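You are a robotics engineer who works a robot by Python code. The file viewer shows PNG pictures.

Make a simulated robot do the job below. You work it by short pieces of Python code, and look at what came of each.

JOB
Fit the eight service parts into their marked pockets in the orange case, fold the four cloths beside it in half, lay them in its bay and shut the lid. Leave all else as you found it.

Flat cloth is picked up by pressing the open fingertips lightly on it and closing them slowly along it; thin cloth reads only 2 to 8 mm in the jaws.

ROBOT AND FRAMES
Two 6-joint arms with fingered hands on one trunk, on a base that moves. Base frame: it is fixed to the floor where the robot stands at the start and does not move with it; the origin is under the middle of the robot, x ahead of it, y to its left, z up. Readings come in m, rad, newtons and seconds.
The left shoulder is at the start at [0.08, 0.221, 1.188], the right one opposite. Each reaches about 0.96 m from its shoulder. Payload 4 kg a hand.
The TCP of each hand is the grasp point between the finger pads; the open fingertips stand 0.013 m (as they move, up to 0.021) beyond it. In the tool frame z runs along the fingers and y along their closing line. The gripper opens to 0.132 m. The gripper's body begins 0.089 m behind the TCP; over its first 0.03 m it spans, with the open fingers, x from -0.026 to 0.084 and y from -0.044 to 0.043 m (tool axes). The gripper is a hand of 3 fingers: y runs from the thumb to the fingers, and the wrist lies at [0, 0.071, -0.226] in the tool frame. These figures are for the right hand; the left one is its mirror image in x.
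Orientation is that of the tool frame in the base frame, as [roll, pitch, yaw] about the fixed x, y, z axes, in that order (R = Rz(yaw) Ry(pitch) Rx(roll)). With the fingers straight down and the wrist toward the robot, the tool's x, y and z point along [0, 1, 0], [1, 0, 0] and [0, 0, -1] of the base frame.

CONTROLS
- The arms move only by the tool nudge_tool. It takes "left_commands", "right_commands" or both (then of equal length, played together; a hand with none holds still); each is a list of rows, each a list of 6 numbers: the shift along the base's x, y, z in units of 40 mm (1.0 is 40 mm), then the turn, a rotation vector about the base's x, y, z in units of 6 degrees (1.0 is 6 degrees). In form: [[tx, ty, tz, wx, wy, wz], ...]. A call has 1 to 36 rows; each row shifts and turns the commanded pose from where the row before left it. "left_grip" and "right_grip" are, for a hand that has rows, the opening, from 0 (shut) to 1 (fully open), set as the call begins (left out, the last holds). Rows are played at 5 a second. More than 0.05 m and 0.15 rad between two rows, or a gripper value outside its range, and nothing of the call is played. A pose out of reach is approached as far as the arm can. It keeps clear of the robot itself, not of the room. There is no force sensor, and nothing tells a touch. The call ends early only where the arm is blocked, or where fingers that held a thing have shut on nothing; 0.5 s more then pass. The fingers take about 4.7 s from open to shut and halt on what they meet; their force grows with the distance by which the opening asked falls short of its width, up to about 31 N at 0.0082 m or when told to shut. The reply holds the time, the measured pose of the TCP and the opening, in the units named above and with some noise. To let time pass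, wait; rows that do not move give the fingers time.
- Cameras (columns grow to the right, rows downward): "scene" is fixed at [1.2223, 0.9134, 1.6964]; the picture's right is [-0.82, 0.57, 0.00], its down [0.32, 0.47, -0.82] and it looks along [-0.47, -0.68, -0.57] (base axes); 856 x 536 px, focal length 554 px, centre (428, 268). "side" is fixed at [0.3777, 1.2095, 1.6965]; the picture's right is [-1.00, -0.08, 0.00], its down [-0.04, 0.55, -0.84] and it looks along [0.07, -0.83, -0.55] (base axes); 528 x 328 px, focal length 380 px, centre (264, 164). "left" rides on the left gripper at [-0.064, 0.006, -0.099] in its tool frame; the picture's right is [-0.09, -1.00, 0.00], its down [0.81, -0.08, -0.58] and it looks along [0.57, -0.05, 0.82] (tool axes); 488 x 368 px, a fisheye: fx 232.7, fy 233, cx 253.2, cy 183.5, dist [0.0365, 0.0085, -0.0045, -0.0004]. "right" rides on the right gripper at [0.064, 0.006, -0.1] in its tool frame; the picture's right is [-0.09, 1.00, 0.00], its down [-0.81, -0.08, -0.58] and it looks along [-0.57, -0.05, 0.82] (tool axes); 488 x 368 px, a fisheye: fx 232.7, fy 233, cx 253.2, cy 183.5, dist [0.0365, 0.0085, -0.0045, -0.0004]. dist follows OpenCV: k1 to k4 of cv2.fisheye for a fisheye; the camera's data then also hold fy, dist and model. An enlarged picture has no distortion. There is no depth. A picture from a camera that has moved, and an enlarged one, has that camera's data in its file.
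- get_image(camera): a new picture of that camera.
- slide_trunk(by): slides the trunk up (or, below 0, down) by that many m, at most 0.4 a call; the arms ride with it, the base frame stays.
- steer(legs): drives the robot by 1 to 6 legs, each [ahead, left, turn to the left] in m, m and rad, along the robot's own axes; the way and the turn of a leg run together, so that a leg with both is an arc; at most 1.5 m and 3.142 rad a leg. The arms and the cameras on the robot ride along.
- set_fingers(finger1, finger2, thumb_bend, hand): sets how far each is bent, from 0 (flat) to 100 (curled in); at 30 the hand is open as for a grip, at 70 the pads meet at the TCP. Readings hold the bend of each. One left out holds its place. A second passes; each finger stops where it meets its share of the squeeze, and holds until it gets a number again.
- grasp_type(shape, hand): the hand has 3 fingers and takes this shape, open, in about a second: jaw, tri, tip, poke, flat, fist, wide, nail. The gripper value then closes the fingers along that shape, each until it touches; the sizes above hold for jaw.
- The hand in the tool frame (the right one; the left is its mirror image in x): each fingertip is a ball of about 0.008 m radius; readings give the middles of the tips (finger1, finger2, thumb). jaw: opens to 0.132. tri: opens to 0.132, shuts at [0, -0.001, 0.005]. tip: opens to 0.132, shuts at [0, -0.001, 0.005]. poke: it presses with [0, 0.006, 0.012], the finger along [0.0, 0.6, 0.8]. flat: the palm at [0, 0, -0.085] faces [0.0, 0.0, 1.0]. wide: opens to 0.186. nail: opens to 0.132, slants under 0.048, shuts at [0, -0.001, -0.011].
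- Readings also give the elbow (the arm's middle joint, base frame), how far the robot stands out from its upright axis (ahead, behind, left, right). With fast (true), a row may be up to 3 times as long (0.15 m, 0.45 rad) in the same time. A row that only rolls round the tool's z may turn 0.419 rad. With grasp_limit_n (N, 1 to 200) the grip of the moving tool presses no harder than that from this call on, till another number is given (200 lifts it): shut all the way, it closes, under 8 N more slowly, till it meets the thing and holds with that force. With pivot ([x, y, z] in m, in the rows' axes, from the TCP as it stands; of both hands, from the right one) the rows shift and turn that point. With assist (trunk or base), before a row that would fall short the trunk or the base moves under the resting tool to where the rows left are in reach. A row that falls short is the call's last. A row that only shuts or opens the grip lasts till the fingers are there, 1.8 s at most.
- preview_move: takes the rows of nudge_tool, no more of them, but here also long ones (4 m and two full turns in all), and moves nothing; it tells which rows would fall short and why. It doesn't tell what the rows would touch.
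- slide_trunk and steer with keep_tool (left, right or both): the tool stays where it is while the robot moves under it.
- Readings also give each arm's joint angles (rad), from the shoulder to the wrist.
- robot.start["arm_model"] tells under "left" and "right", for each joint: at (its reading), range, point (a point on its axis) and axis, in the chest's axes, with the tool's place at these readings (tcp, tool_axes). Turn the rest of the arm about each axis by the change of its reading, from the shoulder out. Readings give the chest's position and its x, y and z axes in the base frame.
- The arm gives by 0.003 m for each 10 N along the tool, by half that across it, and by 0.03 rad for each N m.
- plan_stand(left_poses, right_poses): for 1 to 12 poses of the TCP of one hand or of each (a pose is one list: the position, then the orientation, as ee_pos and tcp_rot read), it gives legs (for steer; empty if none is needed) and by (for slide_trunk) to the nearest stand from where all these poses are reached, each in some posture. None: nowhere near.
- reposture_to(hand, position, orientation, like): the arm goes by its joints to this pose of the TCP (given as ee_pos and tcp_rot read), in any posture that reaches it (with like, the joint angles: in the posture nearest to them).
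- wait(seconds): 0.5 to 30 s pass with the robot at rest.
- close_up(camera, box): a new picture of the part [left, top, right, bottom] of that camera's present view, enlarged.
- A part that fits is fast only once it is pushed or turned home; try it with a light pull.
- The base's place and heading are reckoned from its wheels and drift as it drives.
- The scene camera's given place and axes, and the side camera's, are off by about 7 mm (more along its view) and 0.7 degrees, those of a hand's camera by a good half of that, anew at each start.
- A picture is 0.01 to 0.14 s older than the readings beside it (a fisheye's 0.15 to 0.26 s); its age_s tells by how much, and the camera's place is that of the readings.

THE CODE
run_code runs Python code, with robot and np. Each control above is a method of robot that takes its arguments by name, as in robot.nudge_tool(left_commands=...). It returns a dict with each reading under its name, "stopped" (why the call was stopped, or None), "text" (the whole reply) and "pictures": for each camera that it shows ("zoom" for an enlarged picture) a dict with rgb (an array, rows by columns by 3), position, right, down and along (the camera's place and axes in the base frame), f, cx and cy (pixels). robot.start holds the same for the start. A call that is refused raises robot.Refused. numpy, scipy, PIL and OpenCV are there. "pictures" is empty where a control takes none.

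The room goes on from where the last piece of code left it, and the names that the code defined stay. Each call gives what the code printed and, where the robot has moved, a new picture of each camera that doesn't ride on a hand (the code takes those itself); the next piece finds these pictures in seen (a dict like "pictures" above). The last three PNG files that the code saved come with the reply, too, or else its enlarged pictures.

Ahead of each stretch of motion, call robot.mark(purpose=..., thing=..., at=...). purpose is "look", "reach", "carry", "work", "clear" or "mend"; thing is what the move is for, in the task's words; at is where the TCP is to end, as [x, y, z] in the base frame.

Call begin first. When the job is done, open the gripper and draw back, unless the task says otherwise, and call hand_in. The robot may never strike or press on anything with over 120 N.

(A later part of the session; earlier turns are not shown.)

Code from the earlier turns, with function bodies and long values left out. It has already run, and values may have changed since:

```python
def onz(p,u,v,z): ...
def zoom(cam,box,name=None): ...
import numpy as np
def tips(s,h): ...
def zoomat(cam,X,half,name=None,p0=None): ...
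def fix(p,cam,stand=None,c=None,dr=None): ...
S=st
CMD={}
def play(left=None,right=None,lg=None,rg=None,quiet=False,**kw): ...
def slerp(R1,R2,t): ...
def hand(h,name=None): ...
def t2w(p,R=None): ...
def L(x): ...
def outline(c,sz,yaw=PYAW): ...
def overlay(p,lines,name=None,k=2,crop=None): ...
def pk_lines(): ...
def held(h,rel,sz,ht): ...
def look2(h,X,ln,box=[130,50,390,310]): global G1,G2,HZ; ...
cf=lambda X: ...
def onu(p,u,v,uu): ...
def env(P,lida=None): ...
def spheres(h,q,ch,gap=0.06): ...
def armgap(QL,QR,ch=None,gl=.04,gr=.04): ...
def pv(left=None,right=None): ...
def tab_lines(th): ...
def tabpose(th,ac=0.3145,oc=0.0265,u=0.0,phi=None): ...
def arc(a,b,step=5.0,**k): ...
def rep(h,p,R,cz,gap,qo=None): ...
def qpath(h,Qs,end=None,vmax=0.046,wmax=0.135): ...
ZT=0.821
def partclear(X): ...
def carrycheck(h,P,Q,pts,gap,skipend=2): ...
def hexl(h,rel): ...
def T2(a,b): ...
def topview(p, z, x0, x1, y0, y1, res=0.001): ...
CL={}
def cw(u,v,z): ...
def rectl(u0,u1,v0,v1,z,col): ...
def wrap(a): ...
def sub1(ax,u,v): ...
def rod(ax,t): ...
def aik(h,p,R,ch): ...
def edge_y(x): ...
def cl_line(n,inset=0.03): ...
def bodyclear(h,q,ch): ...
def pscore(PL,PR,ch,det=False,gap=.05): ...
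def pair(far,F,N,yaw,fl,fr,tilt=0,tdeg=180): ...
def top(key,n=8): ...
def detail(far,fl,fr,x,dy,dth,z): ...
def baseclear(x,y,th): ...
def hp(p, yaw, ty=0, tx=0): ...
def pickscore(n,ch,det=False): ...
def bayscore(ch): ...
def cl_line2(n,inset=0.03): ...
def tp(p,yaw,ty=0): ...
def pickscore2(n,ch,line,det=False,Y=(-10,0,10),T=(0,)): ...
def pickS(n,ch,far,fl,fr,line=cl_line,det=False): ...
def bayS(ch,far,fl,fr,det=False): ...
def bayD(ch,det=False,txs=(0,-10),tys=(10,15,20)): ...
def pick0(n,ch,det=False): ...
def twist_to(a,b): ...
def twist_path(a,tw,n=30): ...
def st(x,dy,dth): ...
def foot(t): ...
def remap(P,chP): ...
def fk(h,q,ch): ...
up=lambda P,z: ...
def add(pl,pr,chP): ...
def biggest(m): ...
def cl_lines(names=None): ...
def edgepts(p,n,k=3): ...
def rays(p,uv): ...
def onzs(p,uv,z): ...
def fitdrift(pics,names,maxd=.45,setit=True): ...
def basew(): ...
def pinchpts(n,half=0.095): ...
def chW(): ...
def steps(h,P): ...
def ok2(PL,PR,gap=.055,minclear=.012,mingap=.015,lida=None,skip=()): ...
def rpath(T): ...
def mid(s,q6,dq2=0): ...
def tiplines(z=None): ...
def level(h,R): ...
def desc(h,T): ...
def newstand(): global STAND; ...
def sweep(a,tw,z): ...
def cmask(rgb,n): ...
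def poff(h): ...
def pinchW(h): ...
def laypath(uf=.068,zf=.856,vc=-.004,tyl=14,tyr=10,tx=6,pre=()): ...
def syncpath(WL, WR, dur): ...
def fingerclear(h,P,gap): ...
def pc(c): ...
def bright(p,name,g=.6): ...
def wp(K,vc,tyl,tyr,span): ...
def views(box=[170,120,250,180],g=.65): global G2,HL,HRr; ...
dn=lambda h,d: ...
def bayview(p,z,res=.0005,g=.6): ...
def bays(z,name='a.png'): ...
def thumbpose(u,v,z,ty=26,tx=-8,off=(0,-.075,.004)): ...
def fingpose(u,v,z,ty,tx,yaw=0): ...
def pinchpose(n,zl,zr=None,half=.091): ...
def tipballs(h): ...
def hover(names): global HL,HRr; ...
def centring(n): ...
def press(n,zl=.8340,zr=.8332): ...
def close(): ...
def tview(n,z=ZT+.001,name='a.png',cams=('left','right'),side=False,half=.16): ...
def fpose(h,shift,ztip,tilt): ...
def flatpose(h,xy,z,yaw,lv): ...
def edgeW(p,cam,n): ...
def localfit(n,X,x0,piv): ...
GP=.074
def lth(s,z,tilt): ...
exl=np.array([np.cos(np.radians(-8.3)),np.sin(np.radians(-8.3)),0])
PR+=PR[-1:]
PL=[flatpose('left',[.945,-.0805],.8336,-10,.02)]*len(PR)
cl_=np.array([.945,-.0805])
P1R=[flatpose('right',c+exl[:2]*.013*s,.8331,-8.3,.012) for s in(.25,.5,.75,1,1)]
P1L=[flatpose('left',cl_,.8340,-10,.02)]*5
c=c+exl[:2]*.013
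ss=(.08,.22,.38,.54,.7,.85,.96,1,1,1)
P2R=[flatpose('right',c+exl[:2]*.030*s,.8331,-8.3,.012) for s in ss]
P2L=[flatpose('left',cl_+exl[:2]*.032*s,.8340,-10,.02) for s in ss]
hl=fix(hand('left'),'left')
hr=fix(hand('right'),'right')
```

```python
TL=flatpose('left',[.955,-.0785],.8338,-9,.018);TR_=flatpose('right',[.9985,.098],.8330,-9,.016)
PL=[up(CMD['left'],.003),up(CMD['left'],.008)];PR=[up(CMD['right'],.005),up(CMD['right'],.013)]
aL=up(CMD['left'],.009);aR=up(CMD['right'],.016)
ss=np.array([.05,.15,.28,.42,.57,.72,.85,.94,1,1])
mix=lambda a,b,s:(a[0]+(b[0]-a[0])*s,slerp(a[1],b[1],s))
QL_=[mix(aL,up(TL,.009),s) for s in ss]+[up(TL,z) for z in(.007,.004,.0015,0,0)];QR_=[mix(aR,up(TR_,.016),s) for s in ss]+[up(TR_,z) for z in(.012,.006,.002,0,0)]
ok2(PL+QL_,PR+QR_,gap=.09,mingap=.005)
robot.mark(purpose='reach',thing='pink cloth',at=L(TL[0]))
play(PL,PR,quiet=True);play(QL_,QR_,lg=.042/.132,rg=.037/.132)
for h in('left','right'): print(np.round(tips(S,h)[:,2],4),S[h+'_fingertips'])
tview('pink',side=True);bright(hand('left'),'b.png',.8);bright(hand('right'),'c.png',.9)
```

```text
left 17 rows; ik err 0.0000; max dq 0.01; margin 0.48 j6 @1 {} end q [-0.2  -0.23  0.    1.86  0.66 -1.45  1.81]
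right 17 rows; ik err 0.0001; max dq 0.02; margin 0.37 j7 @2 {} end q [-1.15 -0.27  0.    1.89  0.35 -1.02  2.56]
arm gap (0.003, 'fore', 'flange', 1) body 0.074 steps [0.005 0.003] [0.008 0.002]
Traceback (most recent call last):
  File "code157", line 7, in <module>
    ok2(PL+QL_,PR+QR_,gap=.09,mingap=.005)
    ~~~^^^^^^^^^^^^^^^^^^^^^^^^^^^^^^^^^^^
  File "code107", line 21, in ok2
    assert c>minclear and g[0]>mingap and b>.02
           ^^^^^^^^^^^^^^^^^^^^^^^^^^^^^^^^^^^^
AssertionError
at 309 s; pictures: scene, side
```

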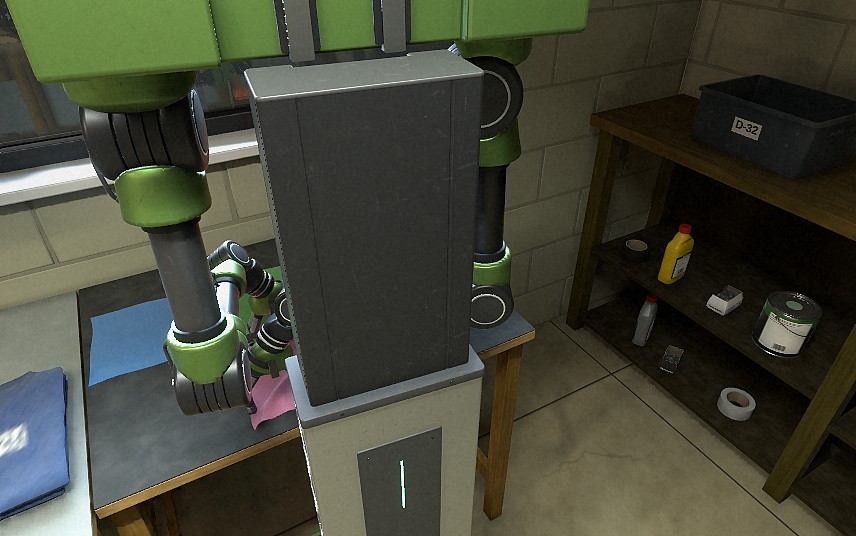

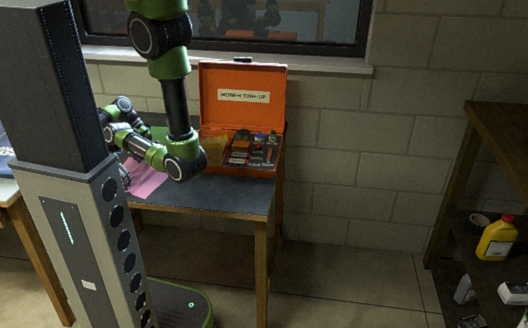

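```python
PL=[up(CMD['left'],.006),up(CMD['left'],.015)];PR=[dn('right',[-.001,0,.005]),dn('right',[-.005,0,.013])]
aL=up(CMD['left'],.017);aR=dn('right',[-.008,0,.016])
QL_=[mix(aL,up(TL,.016),s) for s in ss]+[up(TL,z) for z in(.012,.006,.002,0,0)];QR_=[mix(aR,up(TR_,.016),s) for s in ss]+[up(TR_,z) for z in(.012,.006,.002,0,0)]
ok2(PL+QL_,PR+QR_,gap=.09,mingap=.005)
robot.mark(purpose='reach',thing='pink cloth',at=L(TL[0]))
play(PL,PR,quiet=True);play(QL_,QR_,lg=.042/.132,rg=.037/.132)
for h in('left','right'): print(np.round(tips(S,h)[:,2],4),S[h+'_fingertips'])
tview('pink',side=True);bright(hand('left'),'b.png',.8);bright(hand('right'),'c.png',.9)
```

```text
left 17 rows; ik err 0.0001; max dq 0.03; margin 0.46 j6 @2 {} end q [-0.2  -0.23  0.    1.86  0.66 -1.45  1.81]
right 17 rows; ik err 0.0001; max dq 0.03; margin 0.38 j7 @1 {} end q [-1.15 -0.27  0.    1.89  0.35 -1.02  2.56]
arm gap (0.007, 'fore', 'flange', 0) body 0.074 steps [0.009 0.003] [0.009 0.002]
t 313.2 left [ 0.9621 -0.0734  0.8352] err mm [-0.5  0.2  1.4] deg [-0.17  0.05 -0.18] gap 0.0416 q [-0.204 -0.241  0.     1.868  0.658 -1.449  1.81 ] chest z 1.4538
t 313.2 right [1.0086 0.102  0.8346] err mm [ 0.3 -0.3  1.6] deg [-0.19 -0.11 -0.26] gap 0.0363 q [-1.155 -0.278  0.     1.897  0.342 -1.016  2.578] chest z 1.4538
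[0.8291 0.8303 0.8305] [[-0.012, 0.0286, 0.0066], [0.0122, 0.0291, 0.0054], [0.0001, -0.0305, 0.0042]]
[0.8291 0.8297 0.8308] [[0.0118, 0.0261, 0.0059], [-0.0116, 0.0264, 0.0052], [-0.0006, -0.027, 0.0034]]
at 313 s; pictures: scene, side, a.png, b.png, c.png
```

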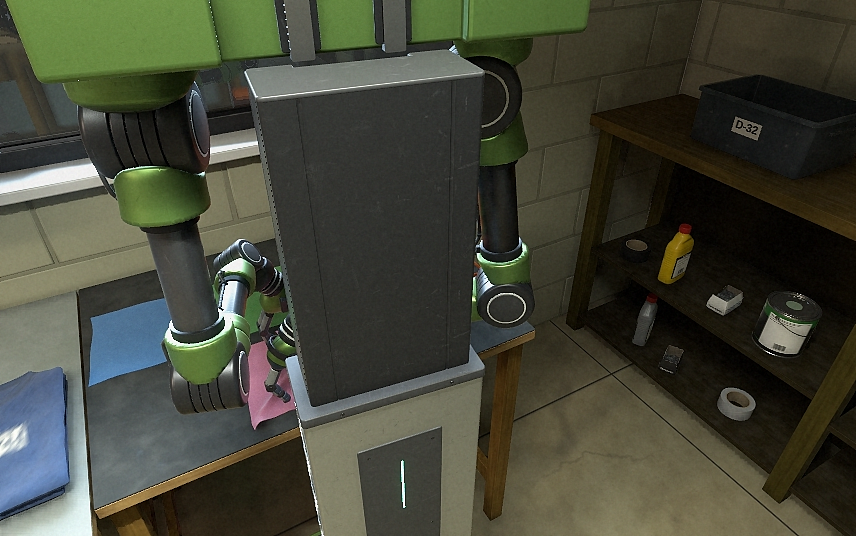

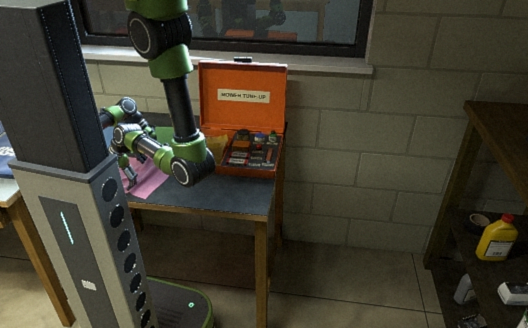

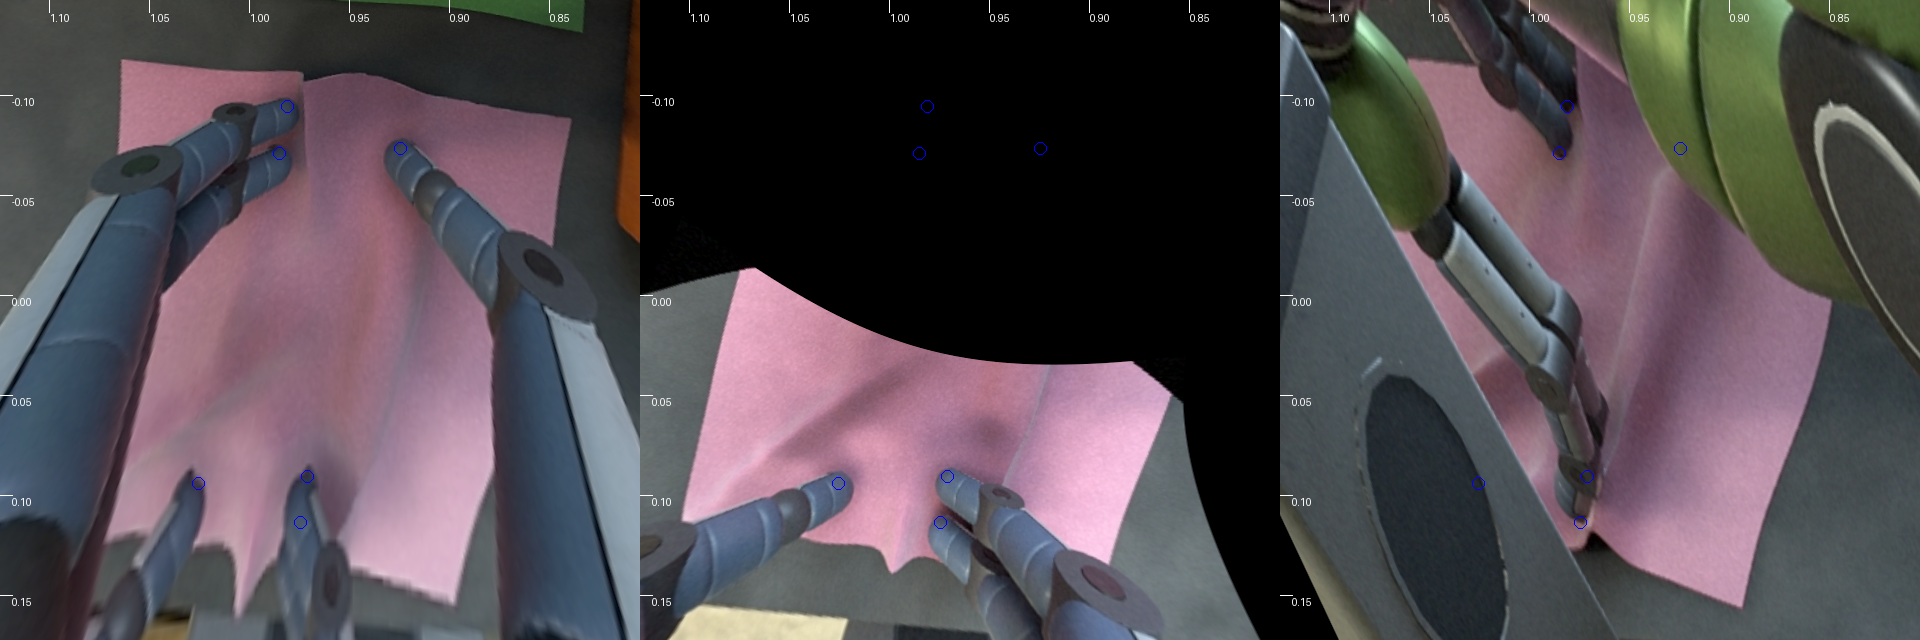

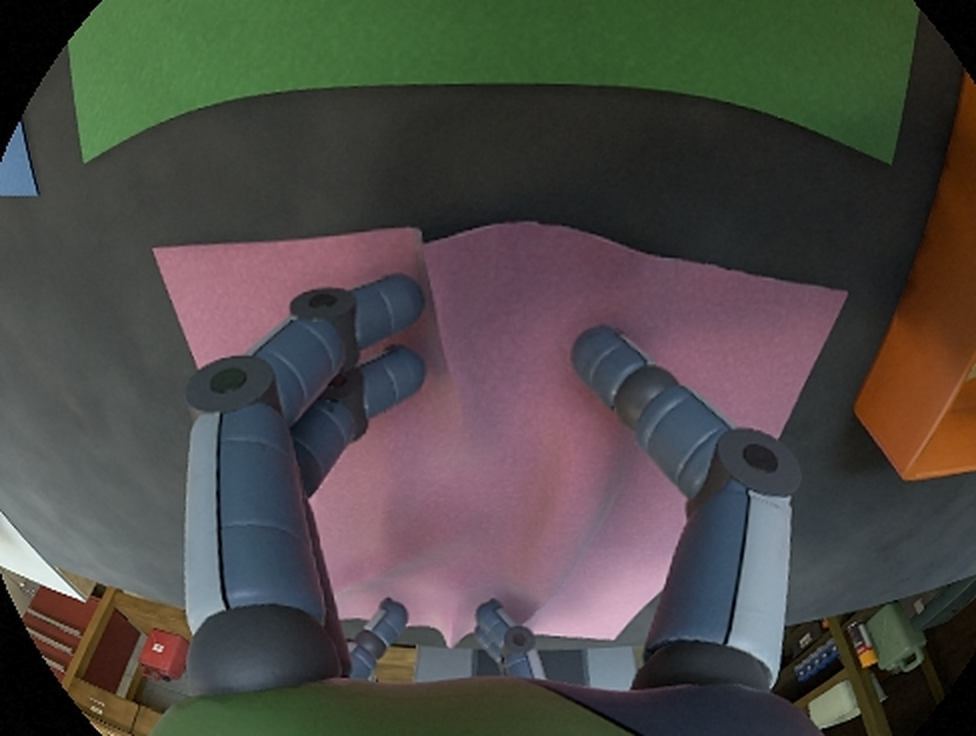

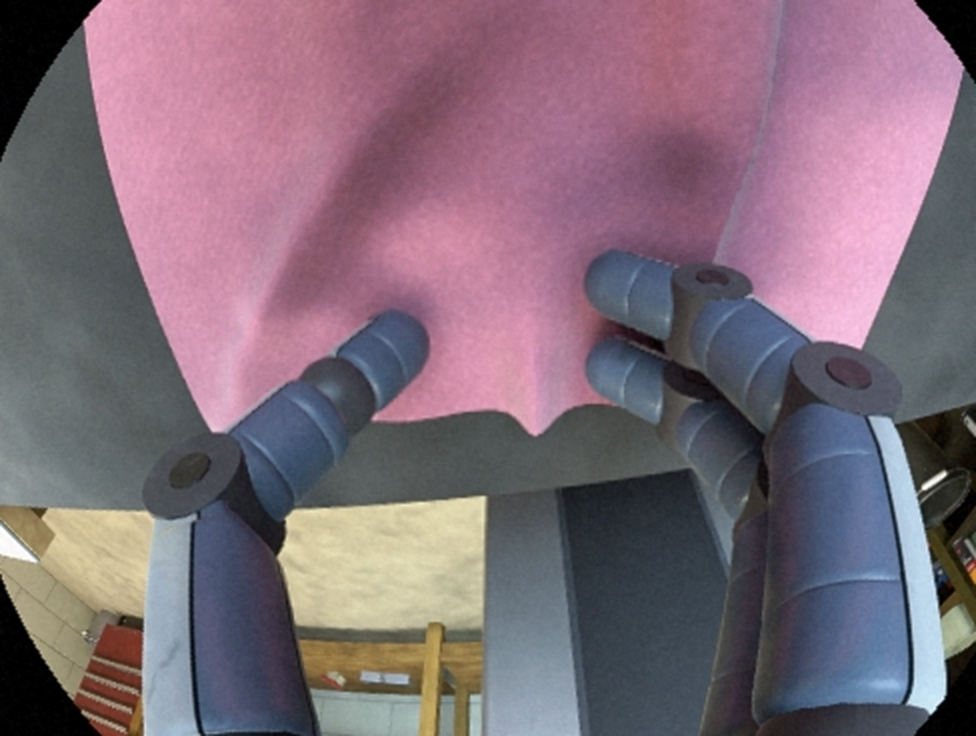

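```python
robot.mark(purpose='work',thing='pink cloth',at=L(CMD['left'][0]))
close();tview('pink',side=True,name='c.png')
```

```text
t 315.9 left [ 0.9628 -0.0738  0.8339] err mm [ 0.2 -0.2  0.1] deg [-0.04 -0.26 -0.18] gap 0.0122 q [-0.206 -0.237  0.     1.864  0.653 -1.45   1.813] chest z 1.4537
t 315.9 right [1.0082 0.1021 0.834 ] err mm [-0.1 -0.2  1. ] deg [-0.15  0.12 -0.2 ] gap 0.0064 q [-1.157 -0.279  0.     1.897  0.34  -1.018  2.58 ] chest z 1.4537
[0.8317 0.8309 0.8331] [72.0, 73.0, 64.0] [[-0.0126, 0.0035, 0.0023], [0.0127, 0.0017, 0.003], [0.0006, -0.014, 0.0005]]
[0.8321 0.8317 0.8335] [74.0, 73.0, 66.0] [[0.0121, -0.003, 0.0019], [-0.0121, 0.0025, 0.0023], [0.0002, -0.0104, 0.0003]]
at 316 s; pictures: scene, side, a.png, b.png, c.png
```

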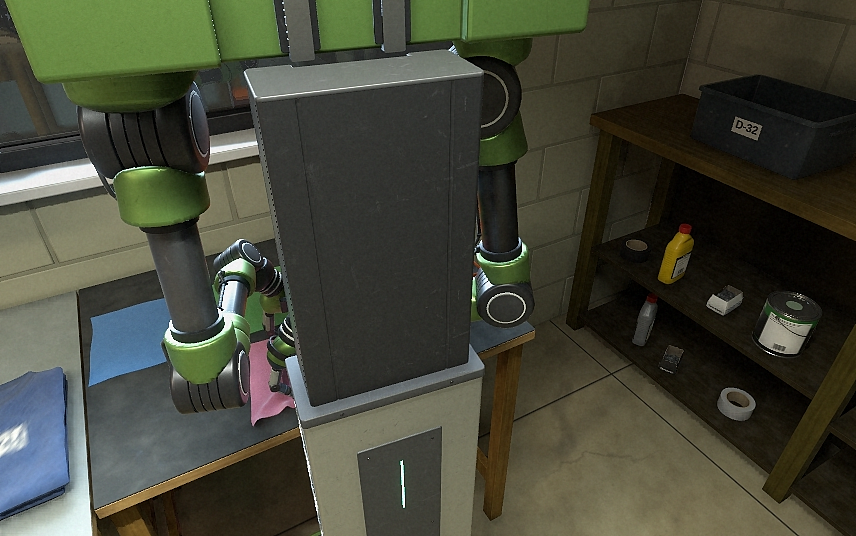

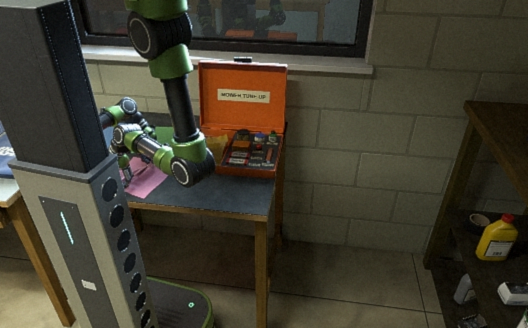

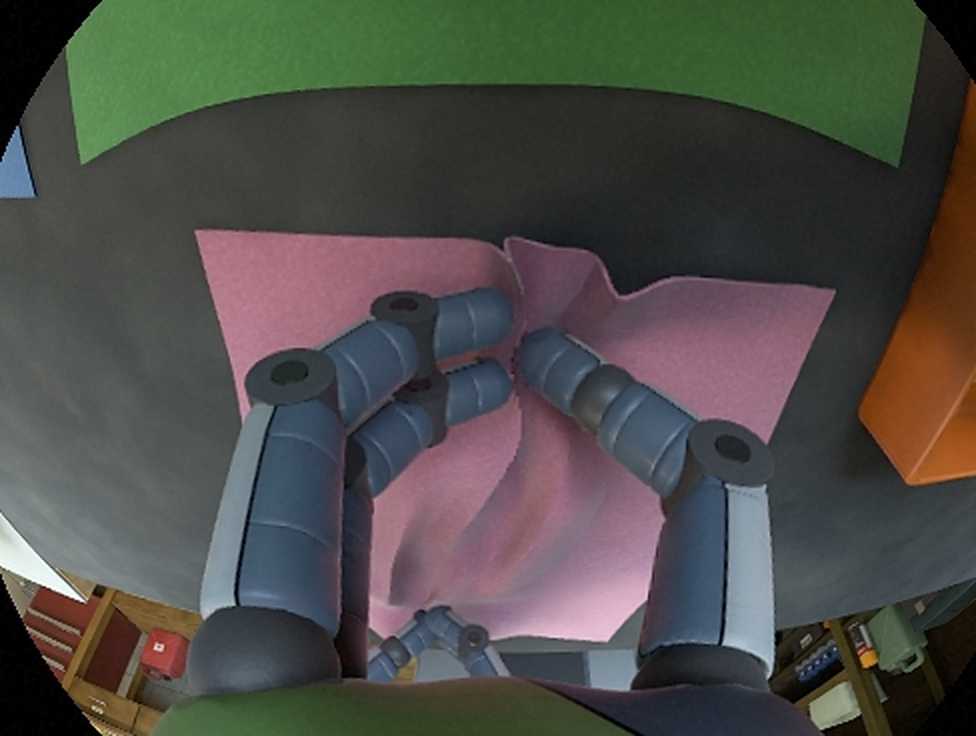

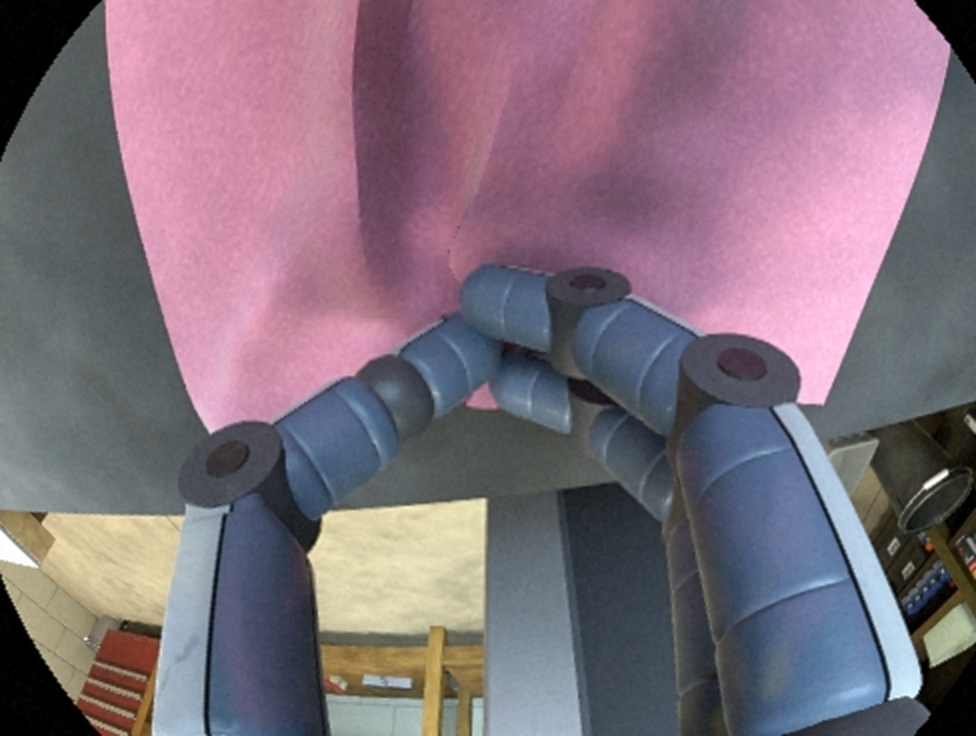

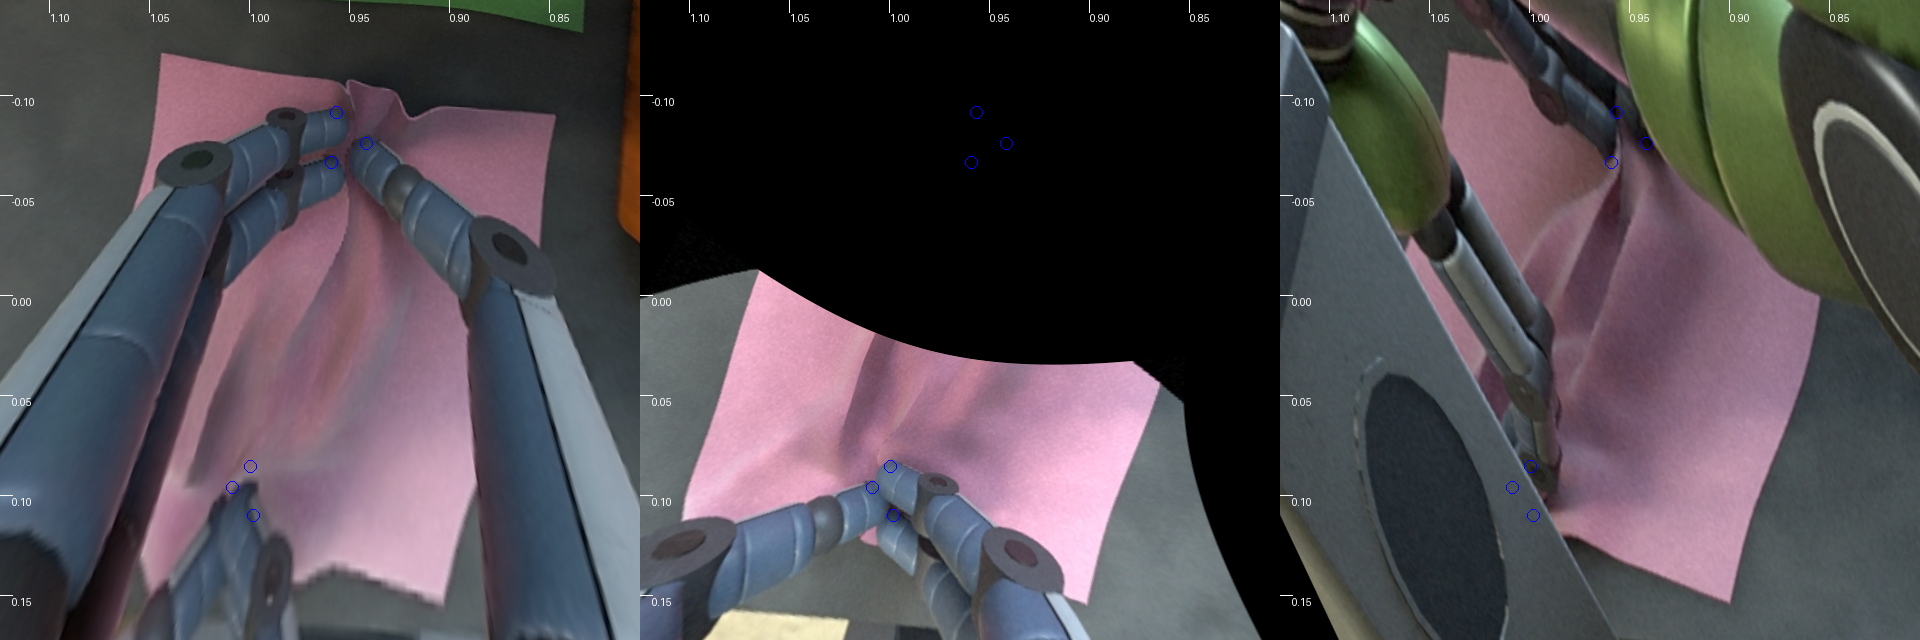

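```python
import inspect
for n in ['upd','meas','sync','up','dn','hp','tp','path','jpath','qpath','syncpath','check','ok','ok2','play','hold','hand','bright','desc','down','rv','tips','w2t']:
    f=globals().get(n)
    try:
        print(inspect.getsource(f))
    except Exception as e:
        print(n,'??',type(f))
bright(hand('left'),'a.png',.8);bright(hand('right'),'b.png',.9)
zoomat('side',[[0.98,0.0,ZT]],60,'c.png')
print(S.keys())
```

```text
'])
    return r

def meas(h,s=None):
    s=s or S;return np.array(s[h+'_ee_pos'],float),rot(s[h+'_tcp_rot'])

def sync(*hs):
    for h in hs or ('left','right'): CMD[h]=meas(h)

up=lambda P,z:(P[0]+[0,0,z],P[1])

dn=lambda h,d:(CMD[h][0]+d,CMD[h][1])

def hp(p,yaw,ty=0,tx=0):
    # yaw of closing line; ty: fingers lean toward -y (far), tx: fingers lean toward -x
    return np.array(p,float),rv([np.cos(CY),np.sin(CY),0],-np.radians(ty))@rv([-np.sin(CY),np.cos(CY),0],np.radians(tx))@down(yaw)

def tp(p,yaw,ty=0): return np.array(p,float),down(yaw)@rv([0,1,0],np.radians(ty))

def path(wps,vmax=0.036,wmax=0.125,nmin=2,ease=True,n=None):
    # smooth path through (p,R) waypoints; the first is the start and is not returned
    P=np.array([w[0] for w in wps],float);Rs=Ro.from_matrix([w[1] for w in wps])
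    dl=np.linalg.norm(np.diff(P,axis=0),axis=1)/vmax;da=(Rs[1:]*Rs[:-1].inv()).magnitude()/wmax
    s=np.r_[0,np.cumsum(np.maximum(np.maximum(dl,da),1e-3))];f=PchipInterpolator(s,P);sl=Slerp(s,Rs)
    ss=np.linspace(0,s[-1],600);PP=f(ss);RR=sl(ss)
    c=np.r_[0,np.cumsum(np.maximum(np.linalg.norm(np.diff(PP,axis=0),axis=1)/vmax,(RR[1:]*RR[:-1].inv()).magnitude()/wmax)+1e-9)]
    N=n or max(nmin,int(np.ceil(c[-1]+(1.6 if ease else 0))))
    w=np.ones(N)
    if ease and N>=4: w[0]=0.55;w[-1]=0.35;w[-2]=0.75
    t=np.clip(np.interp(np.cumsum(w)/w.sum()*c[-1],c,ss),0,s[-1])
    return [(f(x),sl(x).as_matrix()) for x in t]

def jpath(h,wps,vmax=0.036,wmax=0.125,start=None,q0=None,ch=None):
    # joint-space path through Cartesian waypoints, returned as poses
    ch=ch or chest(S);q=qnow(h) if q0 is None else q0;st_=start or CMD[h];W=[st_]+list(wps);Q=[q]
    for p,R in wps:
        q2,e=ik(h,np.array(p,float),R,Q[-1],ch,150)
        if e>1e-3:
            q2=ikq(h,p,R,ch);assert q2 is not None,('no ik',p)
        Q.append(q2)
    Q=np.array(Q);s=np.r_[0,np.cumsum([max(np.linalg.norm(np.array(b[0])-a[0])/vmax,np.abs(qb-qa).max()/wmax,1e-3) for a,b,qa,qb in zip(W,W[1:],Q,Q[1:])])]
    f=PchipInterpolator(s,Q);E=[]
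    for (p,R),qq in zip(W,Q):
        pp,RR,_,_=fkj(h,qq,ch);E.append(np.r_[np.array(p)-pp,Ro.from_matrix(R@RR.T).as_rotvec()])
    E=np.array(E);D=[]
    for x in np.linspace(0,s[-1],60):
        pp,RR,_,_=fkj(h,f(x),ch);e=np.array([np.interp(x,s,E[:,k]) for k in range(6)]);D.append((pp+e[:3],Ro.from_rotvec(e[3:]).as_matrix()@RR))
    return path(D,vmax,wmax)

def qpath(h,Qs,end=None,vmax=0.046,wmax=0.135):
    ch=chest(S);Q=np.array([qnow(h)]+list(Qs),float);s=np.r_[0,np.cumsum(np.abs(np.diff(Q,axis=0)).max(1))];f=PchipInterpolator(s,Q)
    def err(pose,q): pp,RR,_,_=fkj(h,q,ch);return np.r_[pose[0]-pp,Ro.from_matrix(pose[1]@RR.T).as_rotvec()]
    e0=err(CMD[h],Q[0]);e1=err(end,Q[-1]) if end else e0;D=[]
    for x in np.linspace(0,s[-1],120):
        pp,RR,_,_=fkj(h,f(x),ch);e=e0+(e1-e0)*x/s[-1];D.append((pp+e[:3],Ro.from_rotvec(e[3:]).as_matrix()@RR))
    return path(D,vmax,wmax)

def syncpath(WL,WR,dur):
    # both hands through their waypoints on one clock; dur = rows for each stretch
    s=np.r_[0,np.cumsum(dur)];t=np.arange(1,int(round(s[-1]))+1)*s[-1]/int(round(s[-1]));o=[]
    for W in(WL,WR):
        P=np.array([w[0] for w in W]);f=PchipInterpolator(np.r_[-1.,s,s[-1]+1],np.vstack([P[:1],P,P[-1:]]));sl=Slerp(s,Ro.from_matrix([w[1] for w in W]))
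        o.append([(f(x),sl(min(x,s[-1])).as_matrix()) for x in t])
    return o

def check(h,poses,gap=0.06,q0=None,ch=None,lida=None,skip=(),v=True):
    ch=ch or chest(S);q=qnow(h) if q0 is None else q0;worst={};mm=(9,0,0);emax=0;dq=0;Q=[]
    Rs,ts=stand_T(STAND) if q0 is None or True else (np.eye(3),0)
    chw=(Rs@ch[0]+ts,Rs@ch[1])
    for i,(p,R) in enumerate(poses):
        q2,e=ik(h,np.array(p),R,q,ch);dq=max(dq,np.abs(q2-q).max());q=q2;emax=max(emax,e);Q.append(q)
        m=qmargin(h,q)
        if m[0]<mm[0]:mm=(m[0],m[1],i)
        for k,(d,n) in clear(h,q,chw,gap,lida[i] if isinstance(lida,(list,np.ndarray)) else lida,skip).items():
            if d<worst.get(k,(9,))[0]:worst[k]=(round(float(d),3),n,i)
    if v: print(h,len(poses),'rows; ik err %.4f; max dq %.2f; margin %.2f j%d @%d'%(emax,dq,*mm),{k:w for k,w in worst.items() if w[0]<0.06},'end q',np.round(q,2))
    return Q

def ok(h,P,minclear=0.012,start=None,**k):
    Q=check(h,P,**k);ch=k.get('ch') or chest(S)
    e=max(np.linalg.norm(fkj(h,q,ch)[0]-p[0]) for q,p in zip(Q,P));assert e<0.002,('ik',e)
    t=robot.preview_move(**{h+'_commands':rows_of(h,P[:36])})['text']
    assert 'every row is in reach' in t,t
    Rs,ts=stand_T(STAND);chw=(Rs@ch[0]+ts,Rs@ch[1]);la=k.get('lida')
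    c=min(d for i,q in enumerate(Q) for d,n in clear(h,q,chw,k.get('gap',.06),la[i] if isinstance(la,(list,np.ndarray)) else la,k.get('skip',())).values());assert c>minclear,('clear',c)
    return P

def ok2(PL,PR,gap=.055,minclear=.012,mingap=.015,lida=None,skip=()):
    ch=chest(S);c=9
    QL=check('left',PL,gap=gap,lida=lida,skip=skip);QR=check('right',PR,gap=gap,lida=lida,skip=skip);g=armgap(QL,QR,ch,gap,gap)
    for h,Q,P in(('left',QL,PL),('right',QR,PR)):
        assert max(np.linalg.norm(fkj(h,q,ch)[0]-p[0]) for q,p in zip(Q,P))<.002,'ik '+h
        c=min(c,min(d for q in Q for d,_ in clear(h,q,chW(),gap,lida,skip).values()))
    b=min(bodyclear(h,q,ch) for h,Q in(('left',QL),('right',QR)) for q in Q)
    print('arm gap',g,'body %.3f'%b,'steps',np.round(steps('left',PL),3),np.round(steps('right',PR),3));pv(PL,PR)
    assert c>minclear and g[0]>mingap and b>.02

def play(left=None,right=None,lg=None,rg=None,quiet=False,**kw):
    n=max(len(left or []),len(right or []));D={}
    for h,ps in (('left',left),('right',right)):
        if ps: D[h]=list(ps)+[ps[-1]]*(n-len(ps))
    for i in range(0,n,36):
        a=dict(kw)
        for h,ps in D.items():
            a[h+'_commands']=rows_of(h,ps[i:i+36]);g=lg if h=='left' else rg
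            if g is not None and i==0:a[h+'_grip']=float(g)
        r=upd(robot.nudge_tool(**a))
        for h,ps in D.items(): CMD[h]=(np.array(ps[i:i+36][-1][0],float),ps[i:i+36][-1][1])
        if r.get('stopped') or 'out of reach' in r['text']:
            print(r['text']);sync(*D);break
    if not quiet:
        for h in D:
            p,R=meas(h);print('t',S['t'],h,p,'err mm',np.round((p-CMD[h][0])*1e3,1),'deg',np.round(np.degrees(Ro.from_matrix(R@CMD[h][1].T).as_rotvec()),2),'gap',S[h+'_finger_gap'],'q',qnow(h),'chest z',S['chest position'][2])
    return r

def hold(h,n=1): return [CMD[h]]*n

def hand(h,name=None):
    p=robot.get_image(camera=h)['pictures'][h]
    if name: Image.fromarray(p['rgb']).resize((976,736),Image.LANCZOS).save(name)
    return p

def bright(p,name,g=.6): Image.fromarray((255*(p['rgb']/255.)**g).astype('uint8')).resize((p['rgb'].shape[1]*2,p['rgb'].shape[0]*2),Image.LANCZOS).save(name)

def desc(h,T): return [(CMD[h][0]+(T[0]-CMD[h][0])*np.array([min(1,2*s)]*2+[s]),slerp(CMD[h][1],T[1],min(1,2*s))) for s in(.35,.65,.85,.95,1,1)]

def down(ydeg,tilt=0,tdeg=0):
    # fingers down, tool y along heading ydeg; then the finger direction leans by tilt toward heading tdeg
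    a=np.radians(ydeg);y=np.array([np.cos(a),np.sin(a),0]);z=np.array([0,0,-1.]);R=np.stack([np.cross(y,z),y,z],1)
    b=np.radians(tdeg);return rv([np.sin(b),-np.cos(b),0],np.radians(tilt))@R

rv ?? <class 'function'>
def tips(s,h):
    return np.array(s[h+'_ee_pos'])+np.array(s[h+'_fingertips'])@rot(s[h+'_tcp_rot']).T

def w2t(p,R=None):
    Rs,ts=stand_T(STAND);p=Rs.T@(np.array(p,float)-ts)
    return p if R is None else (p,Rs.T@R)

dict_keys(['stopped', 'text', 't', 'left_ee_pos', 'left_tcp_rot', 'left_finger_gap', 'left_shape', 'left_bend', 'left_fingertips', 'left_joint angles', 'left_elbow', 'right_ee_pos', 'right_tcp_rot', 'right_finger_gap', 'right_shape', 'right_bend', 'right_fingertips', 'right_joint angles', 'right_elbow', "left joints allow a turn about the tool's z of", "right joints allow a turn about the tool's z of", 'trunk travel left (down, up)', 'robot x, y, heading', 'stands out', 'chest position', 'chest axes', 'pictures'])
at 316 s; pictures: a.png, b.png, c.png
```

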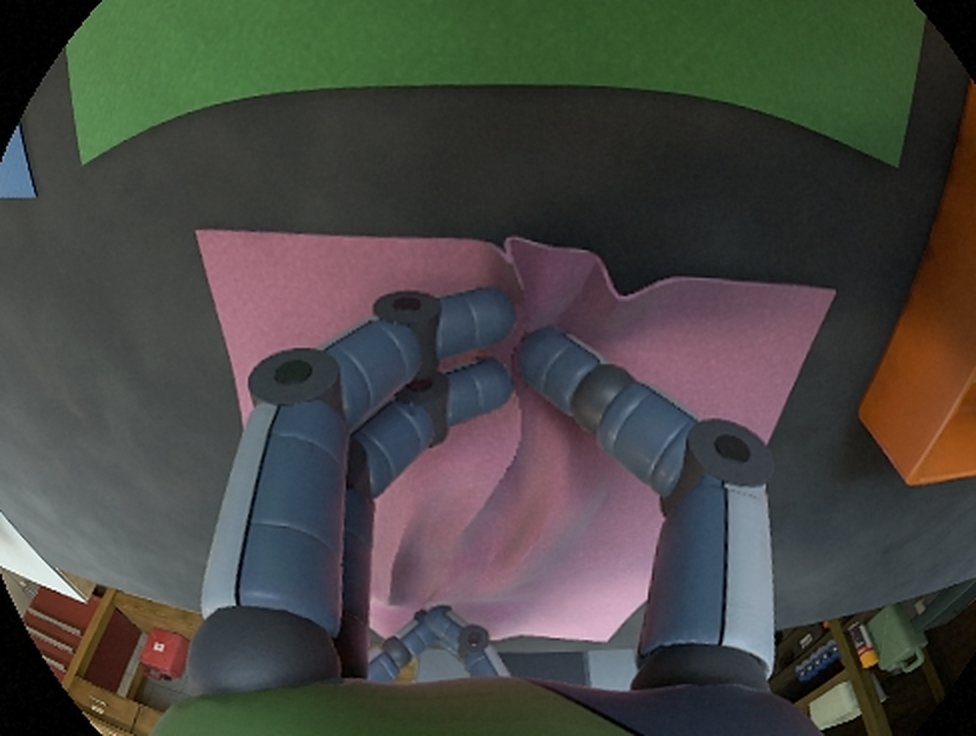

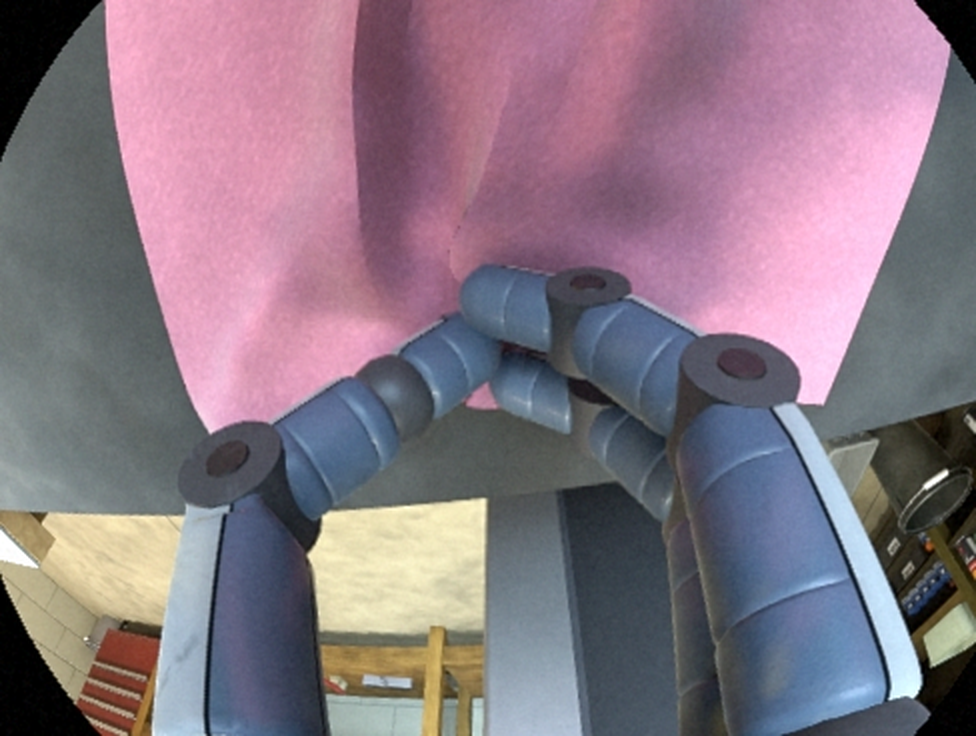

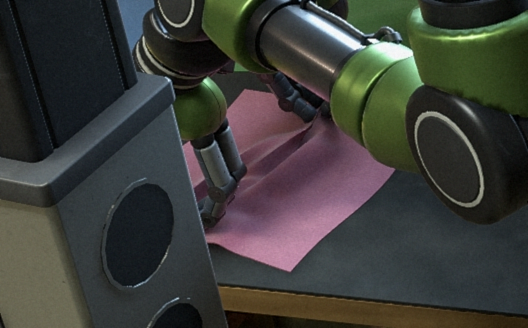

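```python
zs=[.003,.008,.015,.023,.03]
PL=[up(CMD['left'],z) for z in zs];PR=[up(CMD['right'],z) for z in zs]
robot.mark(purpose='carry',thing='pink cloth',at=L(PL[-1][0]))
play(PL,PR)
bright(hand('left'),'a.png',.8);bright(hand('right'),'b.png',.9)
zoomat('side',[[0.98,0.0,ZT]],60,'c.png')
```

```text
t 317.6 left [ 0.962  -0.0737  0.8624] err mm [-0.6 -0.1 -1.4] deg [-0.04 -0.26 -0.06] gap 0.0035 q [-0.208 -0.241  0.     1.95   0.649 -1.513  1.866] chest z 1.4536
t 317.6 right [1.0085 0.1019 0.8625] err mm [ 0.2 -0.4 -0.5] deg [-0.1   0.11 -0.26] gap 0.0012 q [-1.159 -0.279  0.     1.979  0.325 -1.096  2.611] chest z 1.4536
at 318 s; pictures: scene, side, a.png, b.png, c.png
```

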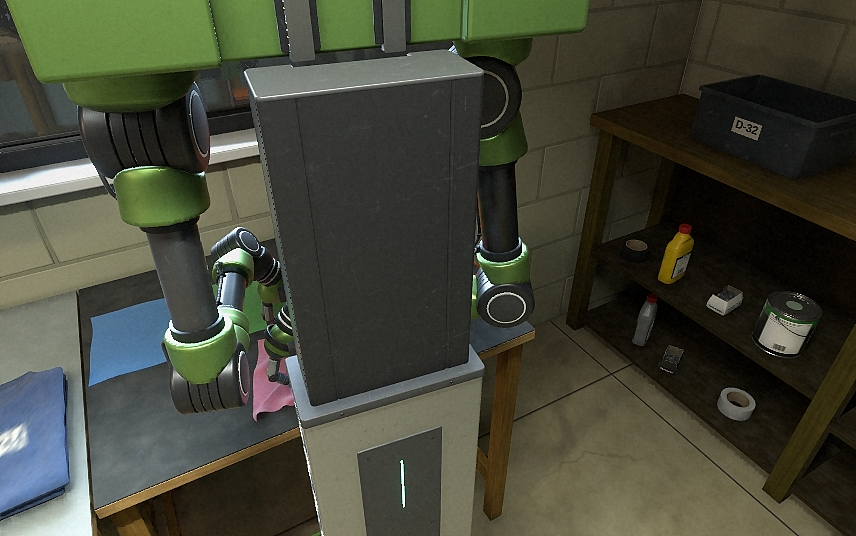

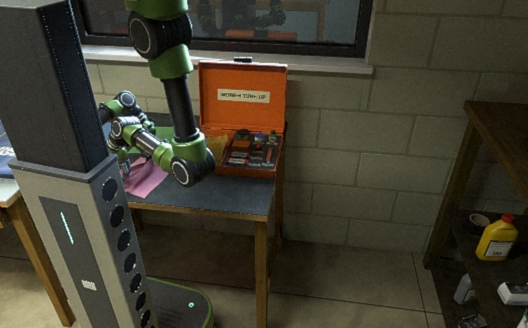

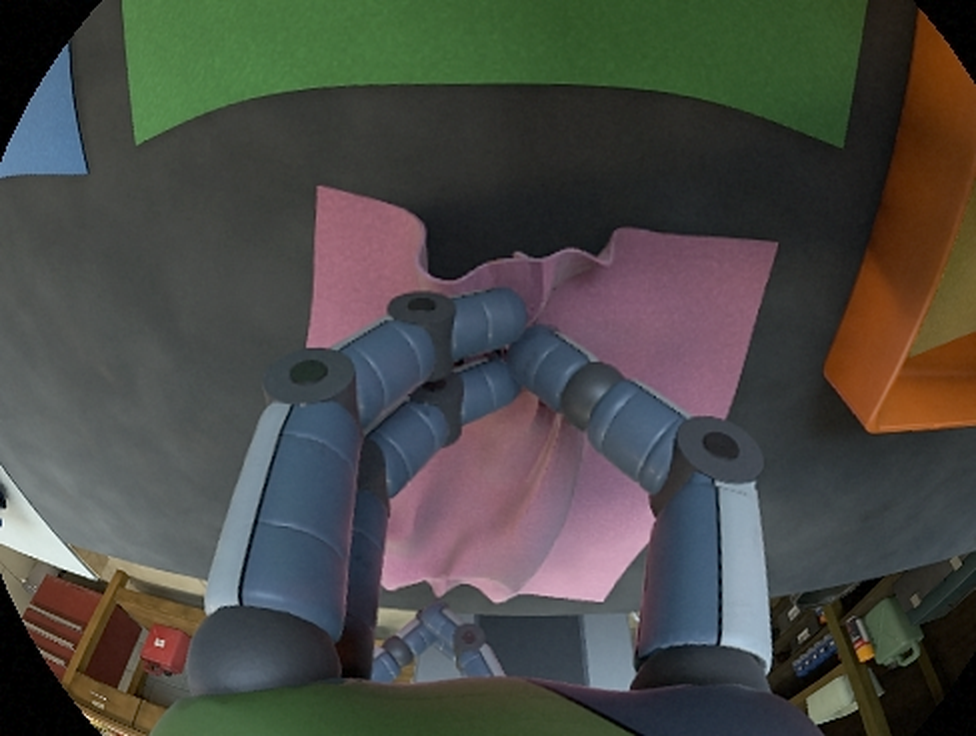

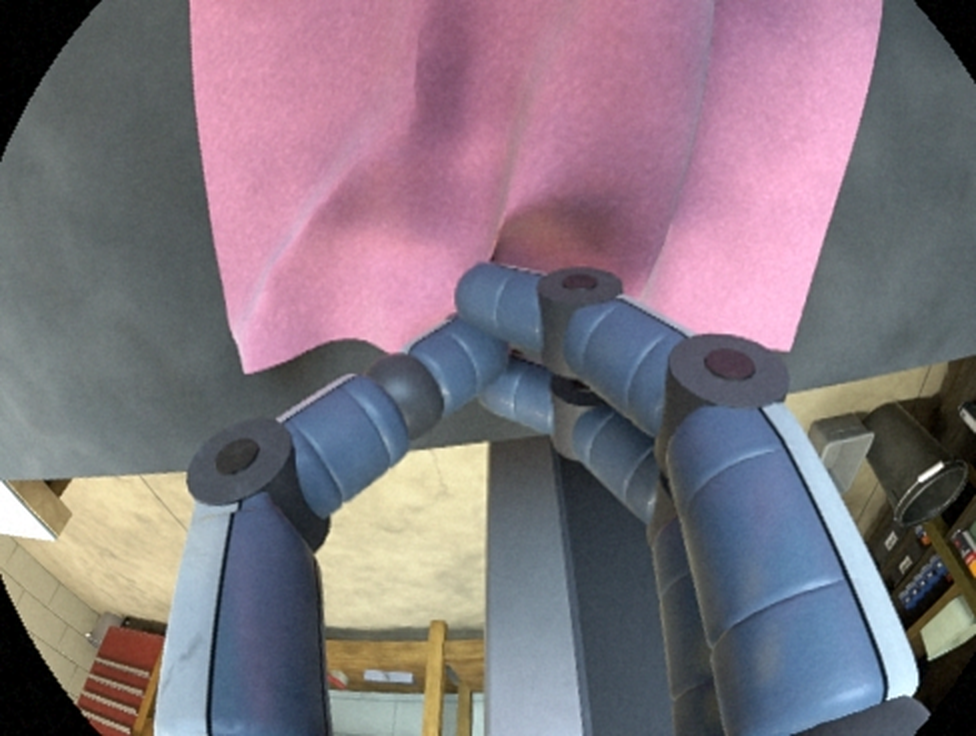

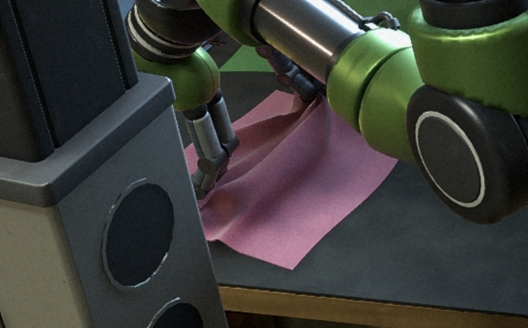

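```python
print(GP)
zs=[.004,.01,.017,.024,.028,.03,.03,.03]
PL=[up(CMD['left'],z) for z in zs];PR=[up(CMD['right'],z*.4) for z in zs]
ok2(PL,PR,gap=.06,mingap=.008)
robot.mark(purpose='mend',thing='pink cloth',at=L(PR[-1][0]))
play(PL,PR,rg=.055/.132)
HL=hand('left');HRr=hand('right')
bright(HL,'a.png',.8);bright(HRr,'b.png',.9)
G2=zoomat('side',[[0.98,0.0,ZT]],45,'c.png')
```

```text
0.074
left 8 rows; ik err 0.0001; max dq 0.02; margin 0.42 j6 @5 {} end q [-0.2  -0.23  0.    2.03  0.65 -1.59  1.92]
right 8 rows; ik err 0.0000; max dq 0.01; margin 0.39 j7 @5 {} end q [-1.15 -0.28  0.    2.01  0.33 -1.14  2.61]
arm gap (0.031, 'fore', 'flange', 0) body 0.077 steps [0.007 0.   ] [0.003 0.   ]
t 319.7 left [ 0.9623 -0.0738  0.8922] err mm [-0.3 -0.2 -1.6] deg [-0.04 -0.26 -0.06] gap 0.003 q [-0.206 -0.234  0.     2.032  0.648 -1.583  1.918] chest z 1.4536
t 319.7 right [1.0085 0.1019 0.8745] err mm [ 0.2 -0.4 -0.5] deg [-0.1   0.11 -0.2 ] gap 0.055 q [-1.159 -0.278  0.     2.014  0.319 -1.129  2.623] chest z 1.4536
at 320 s; pictures: scene, side, a.png, b.png, c.png
```

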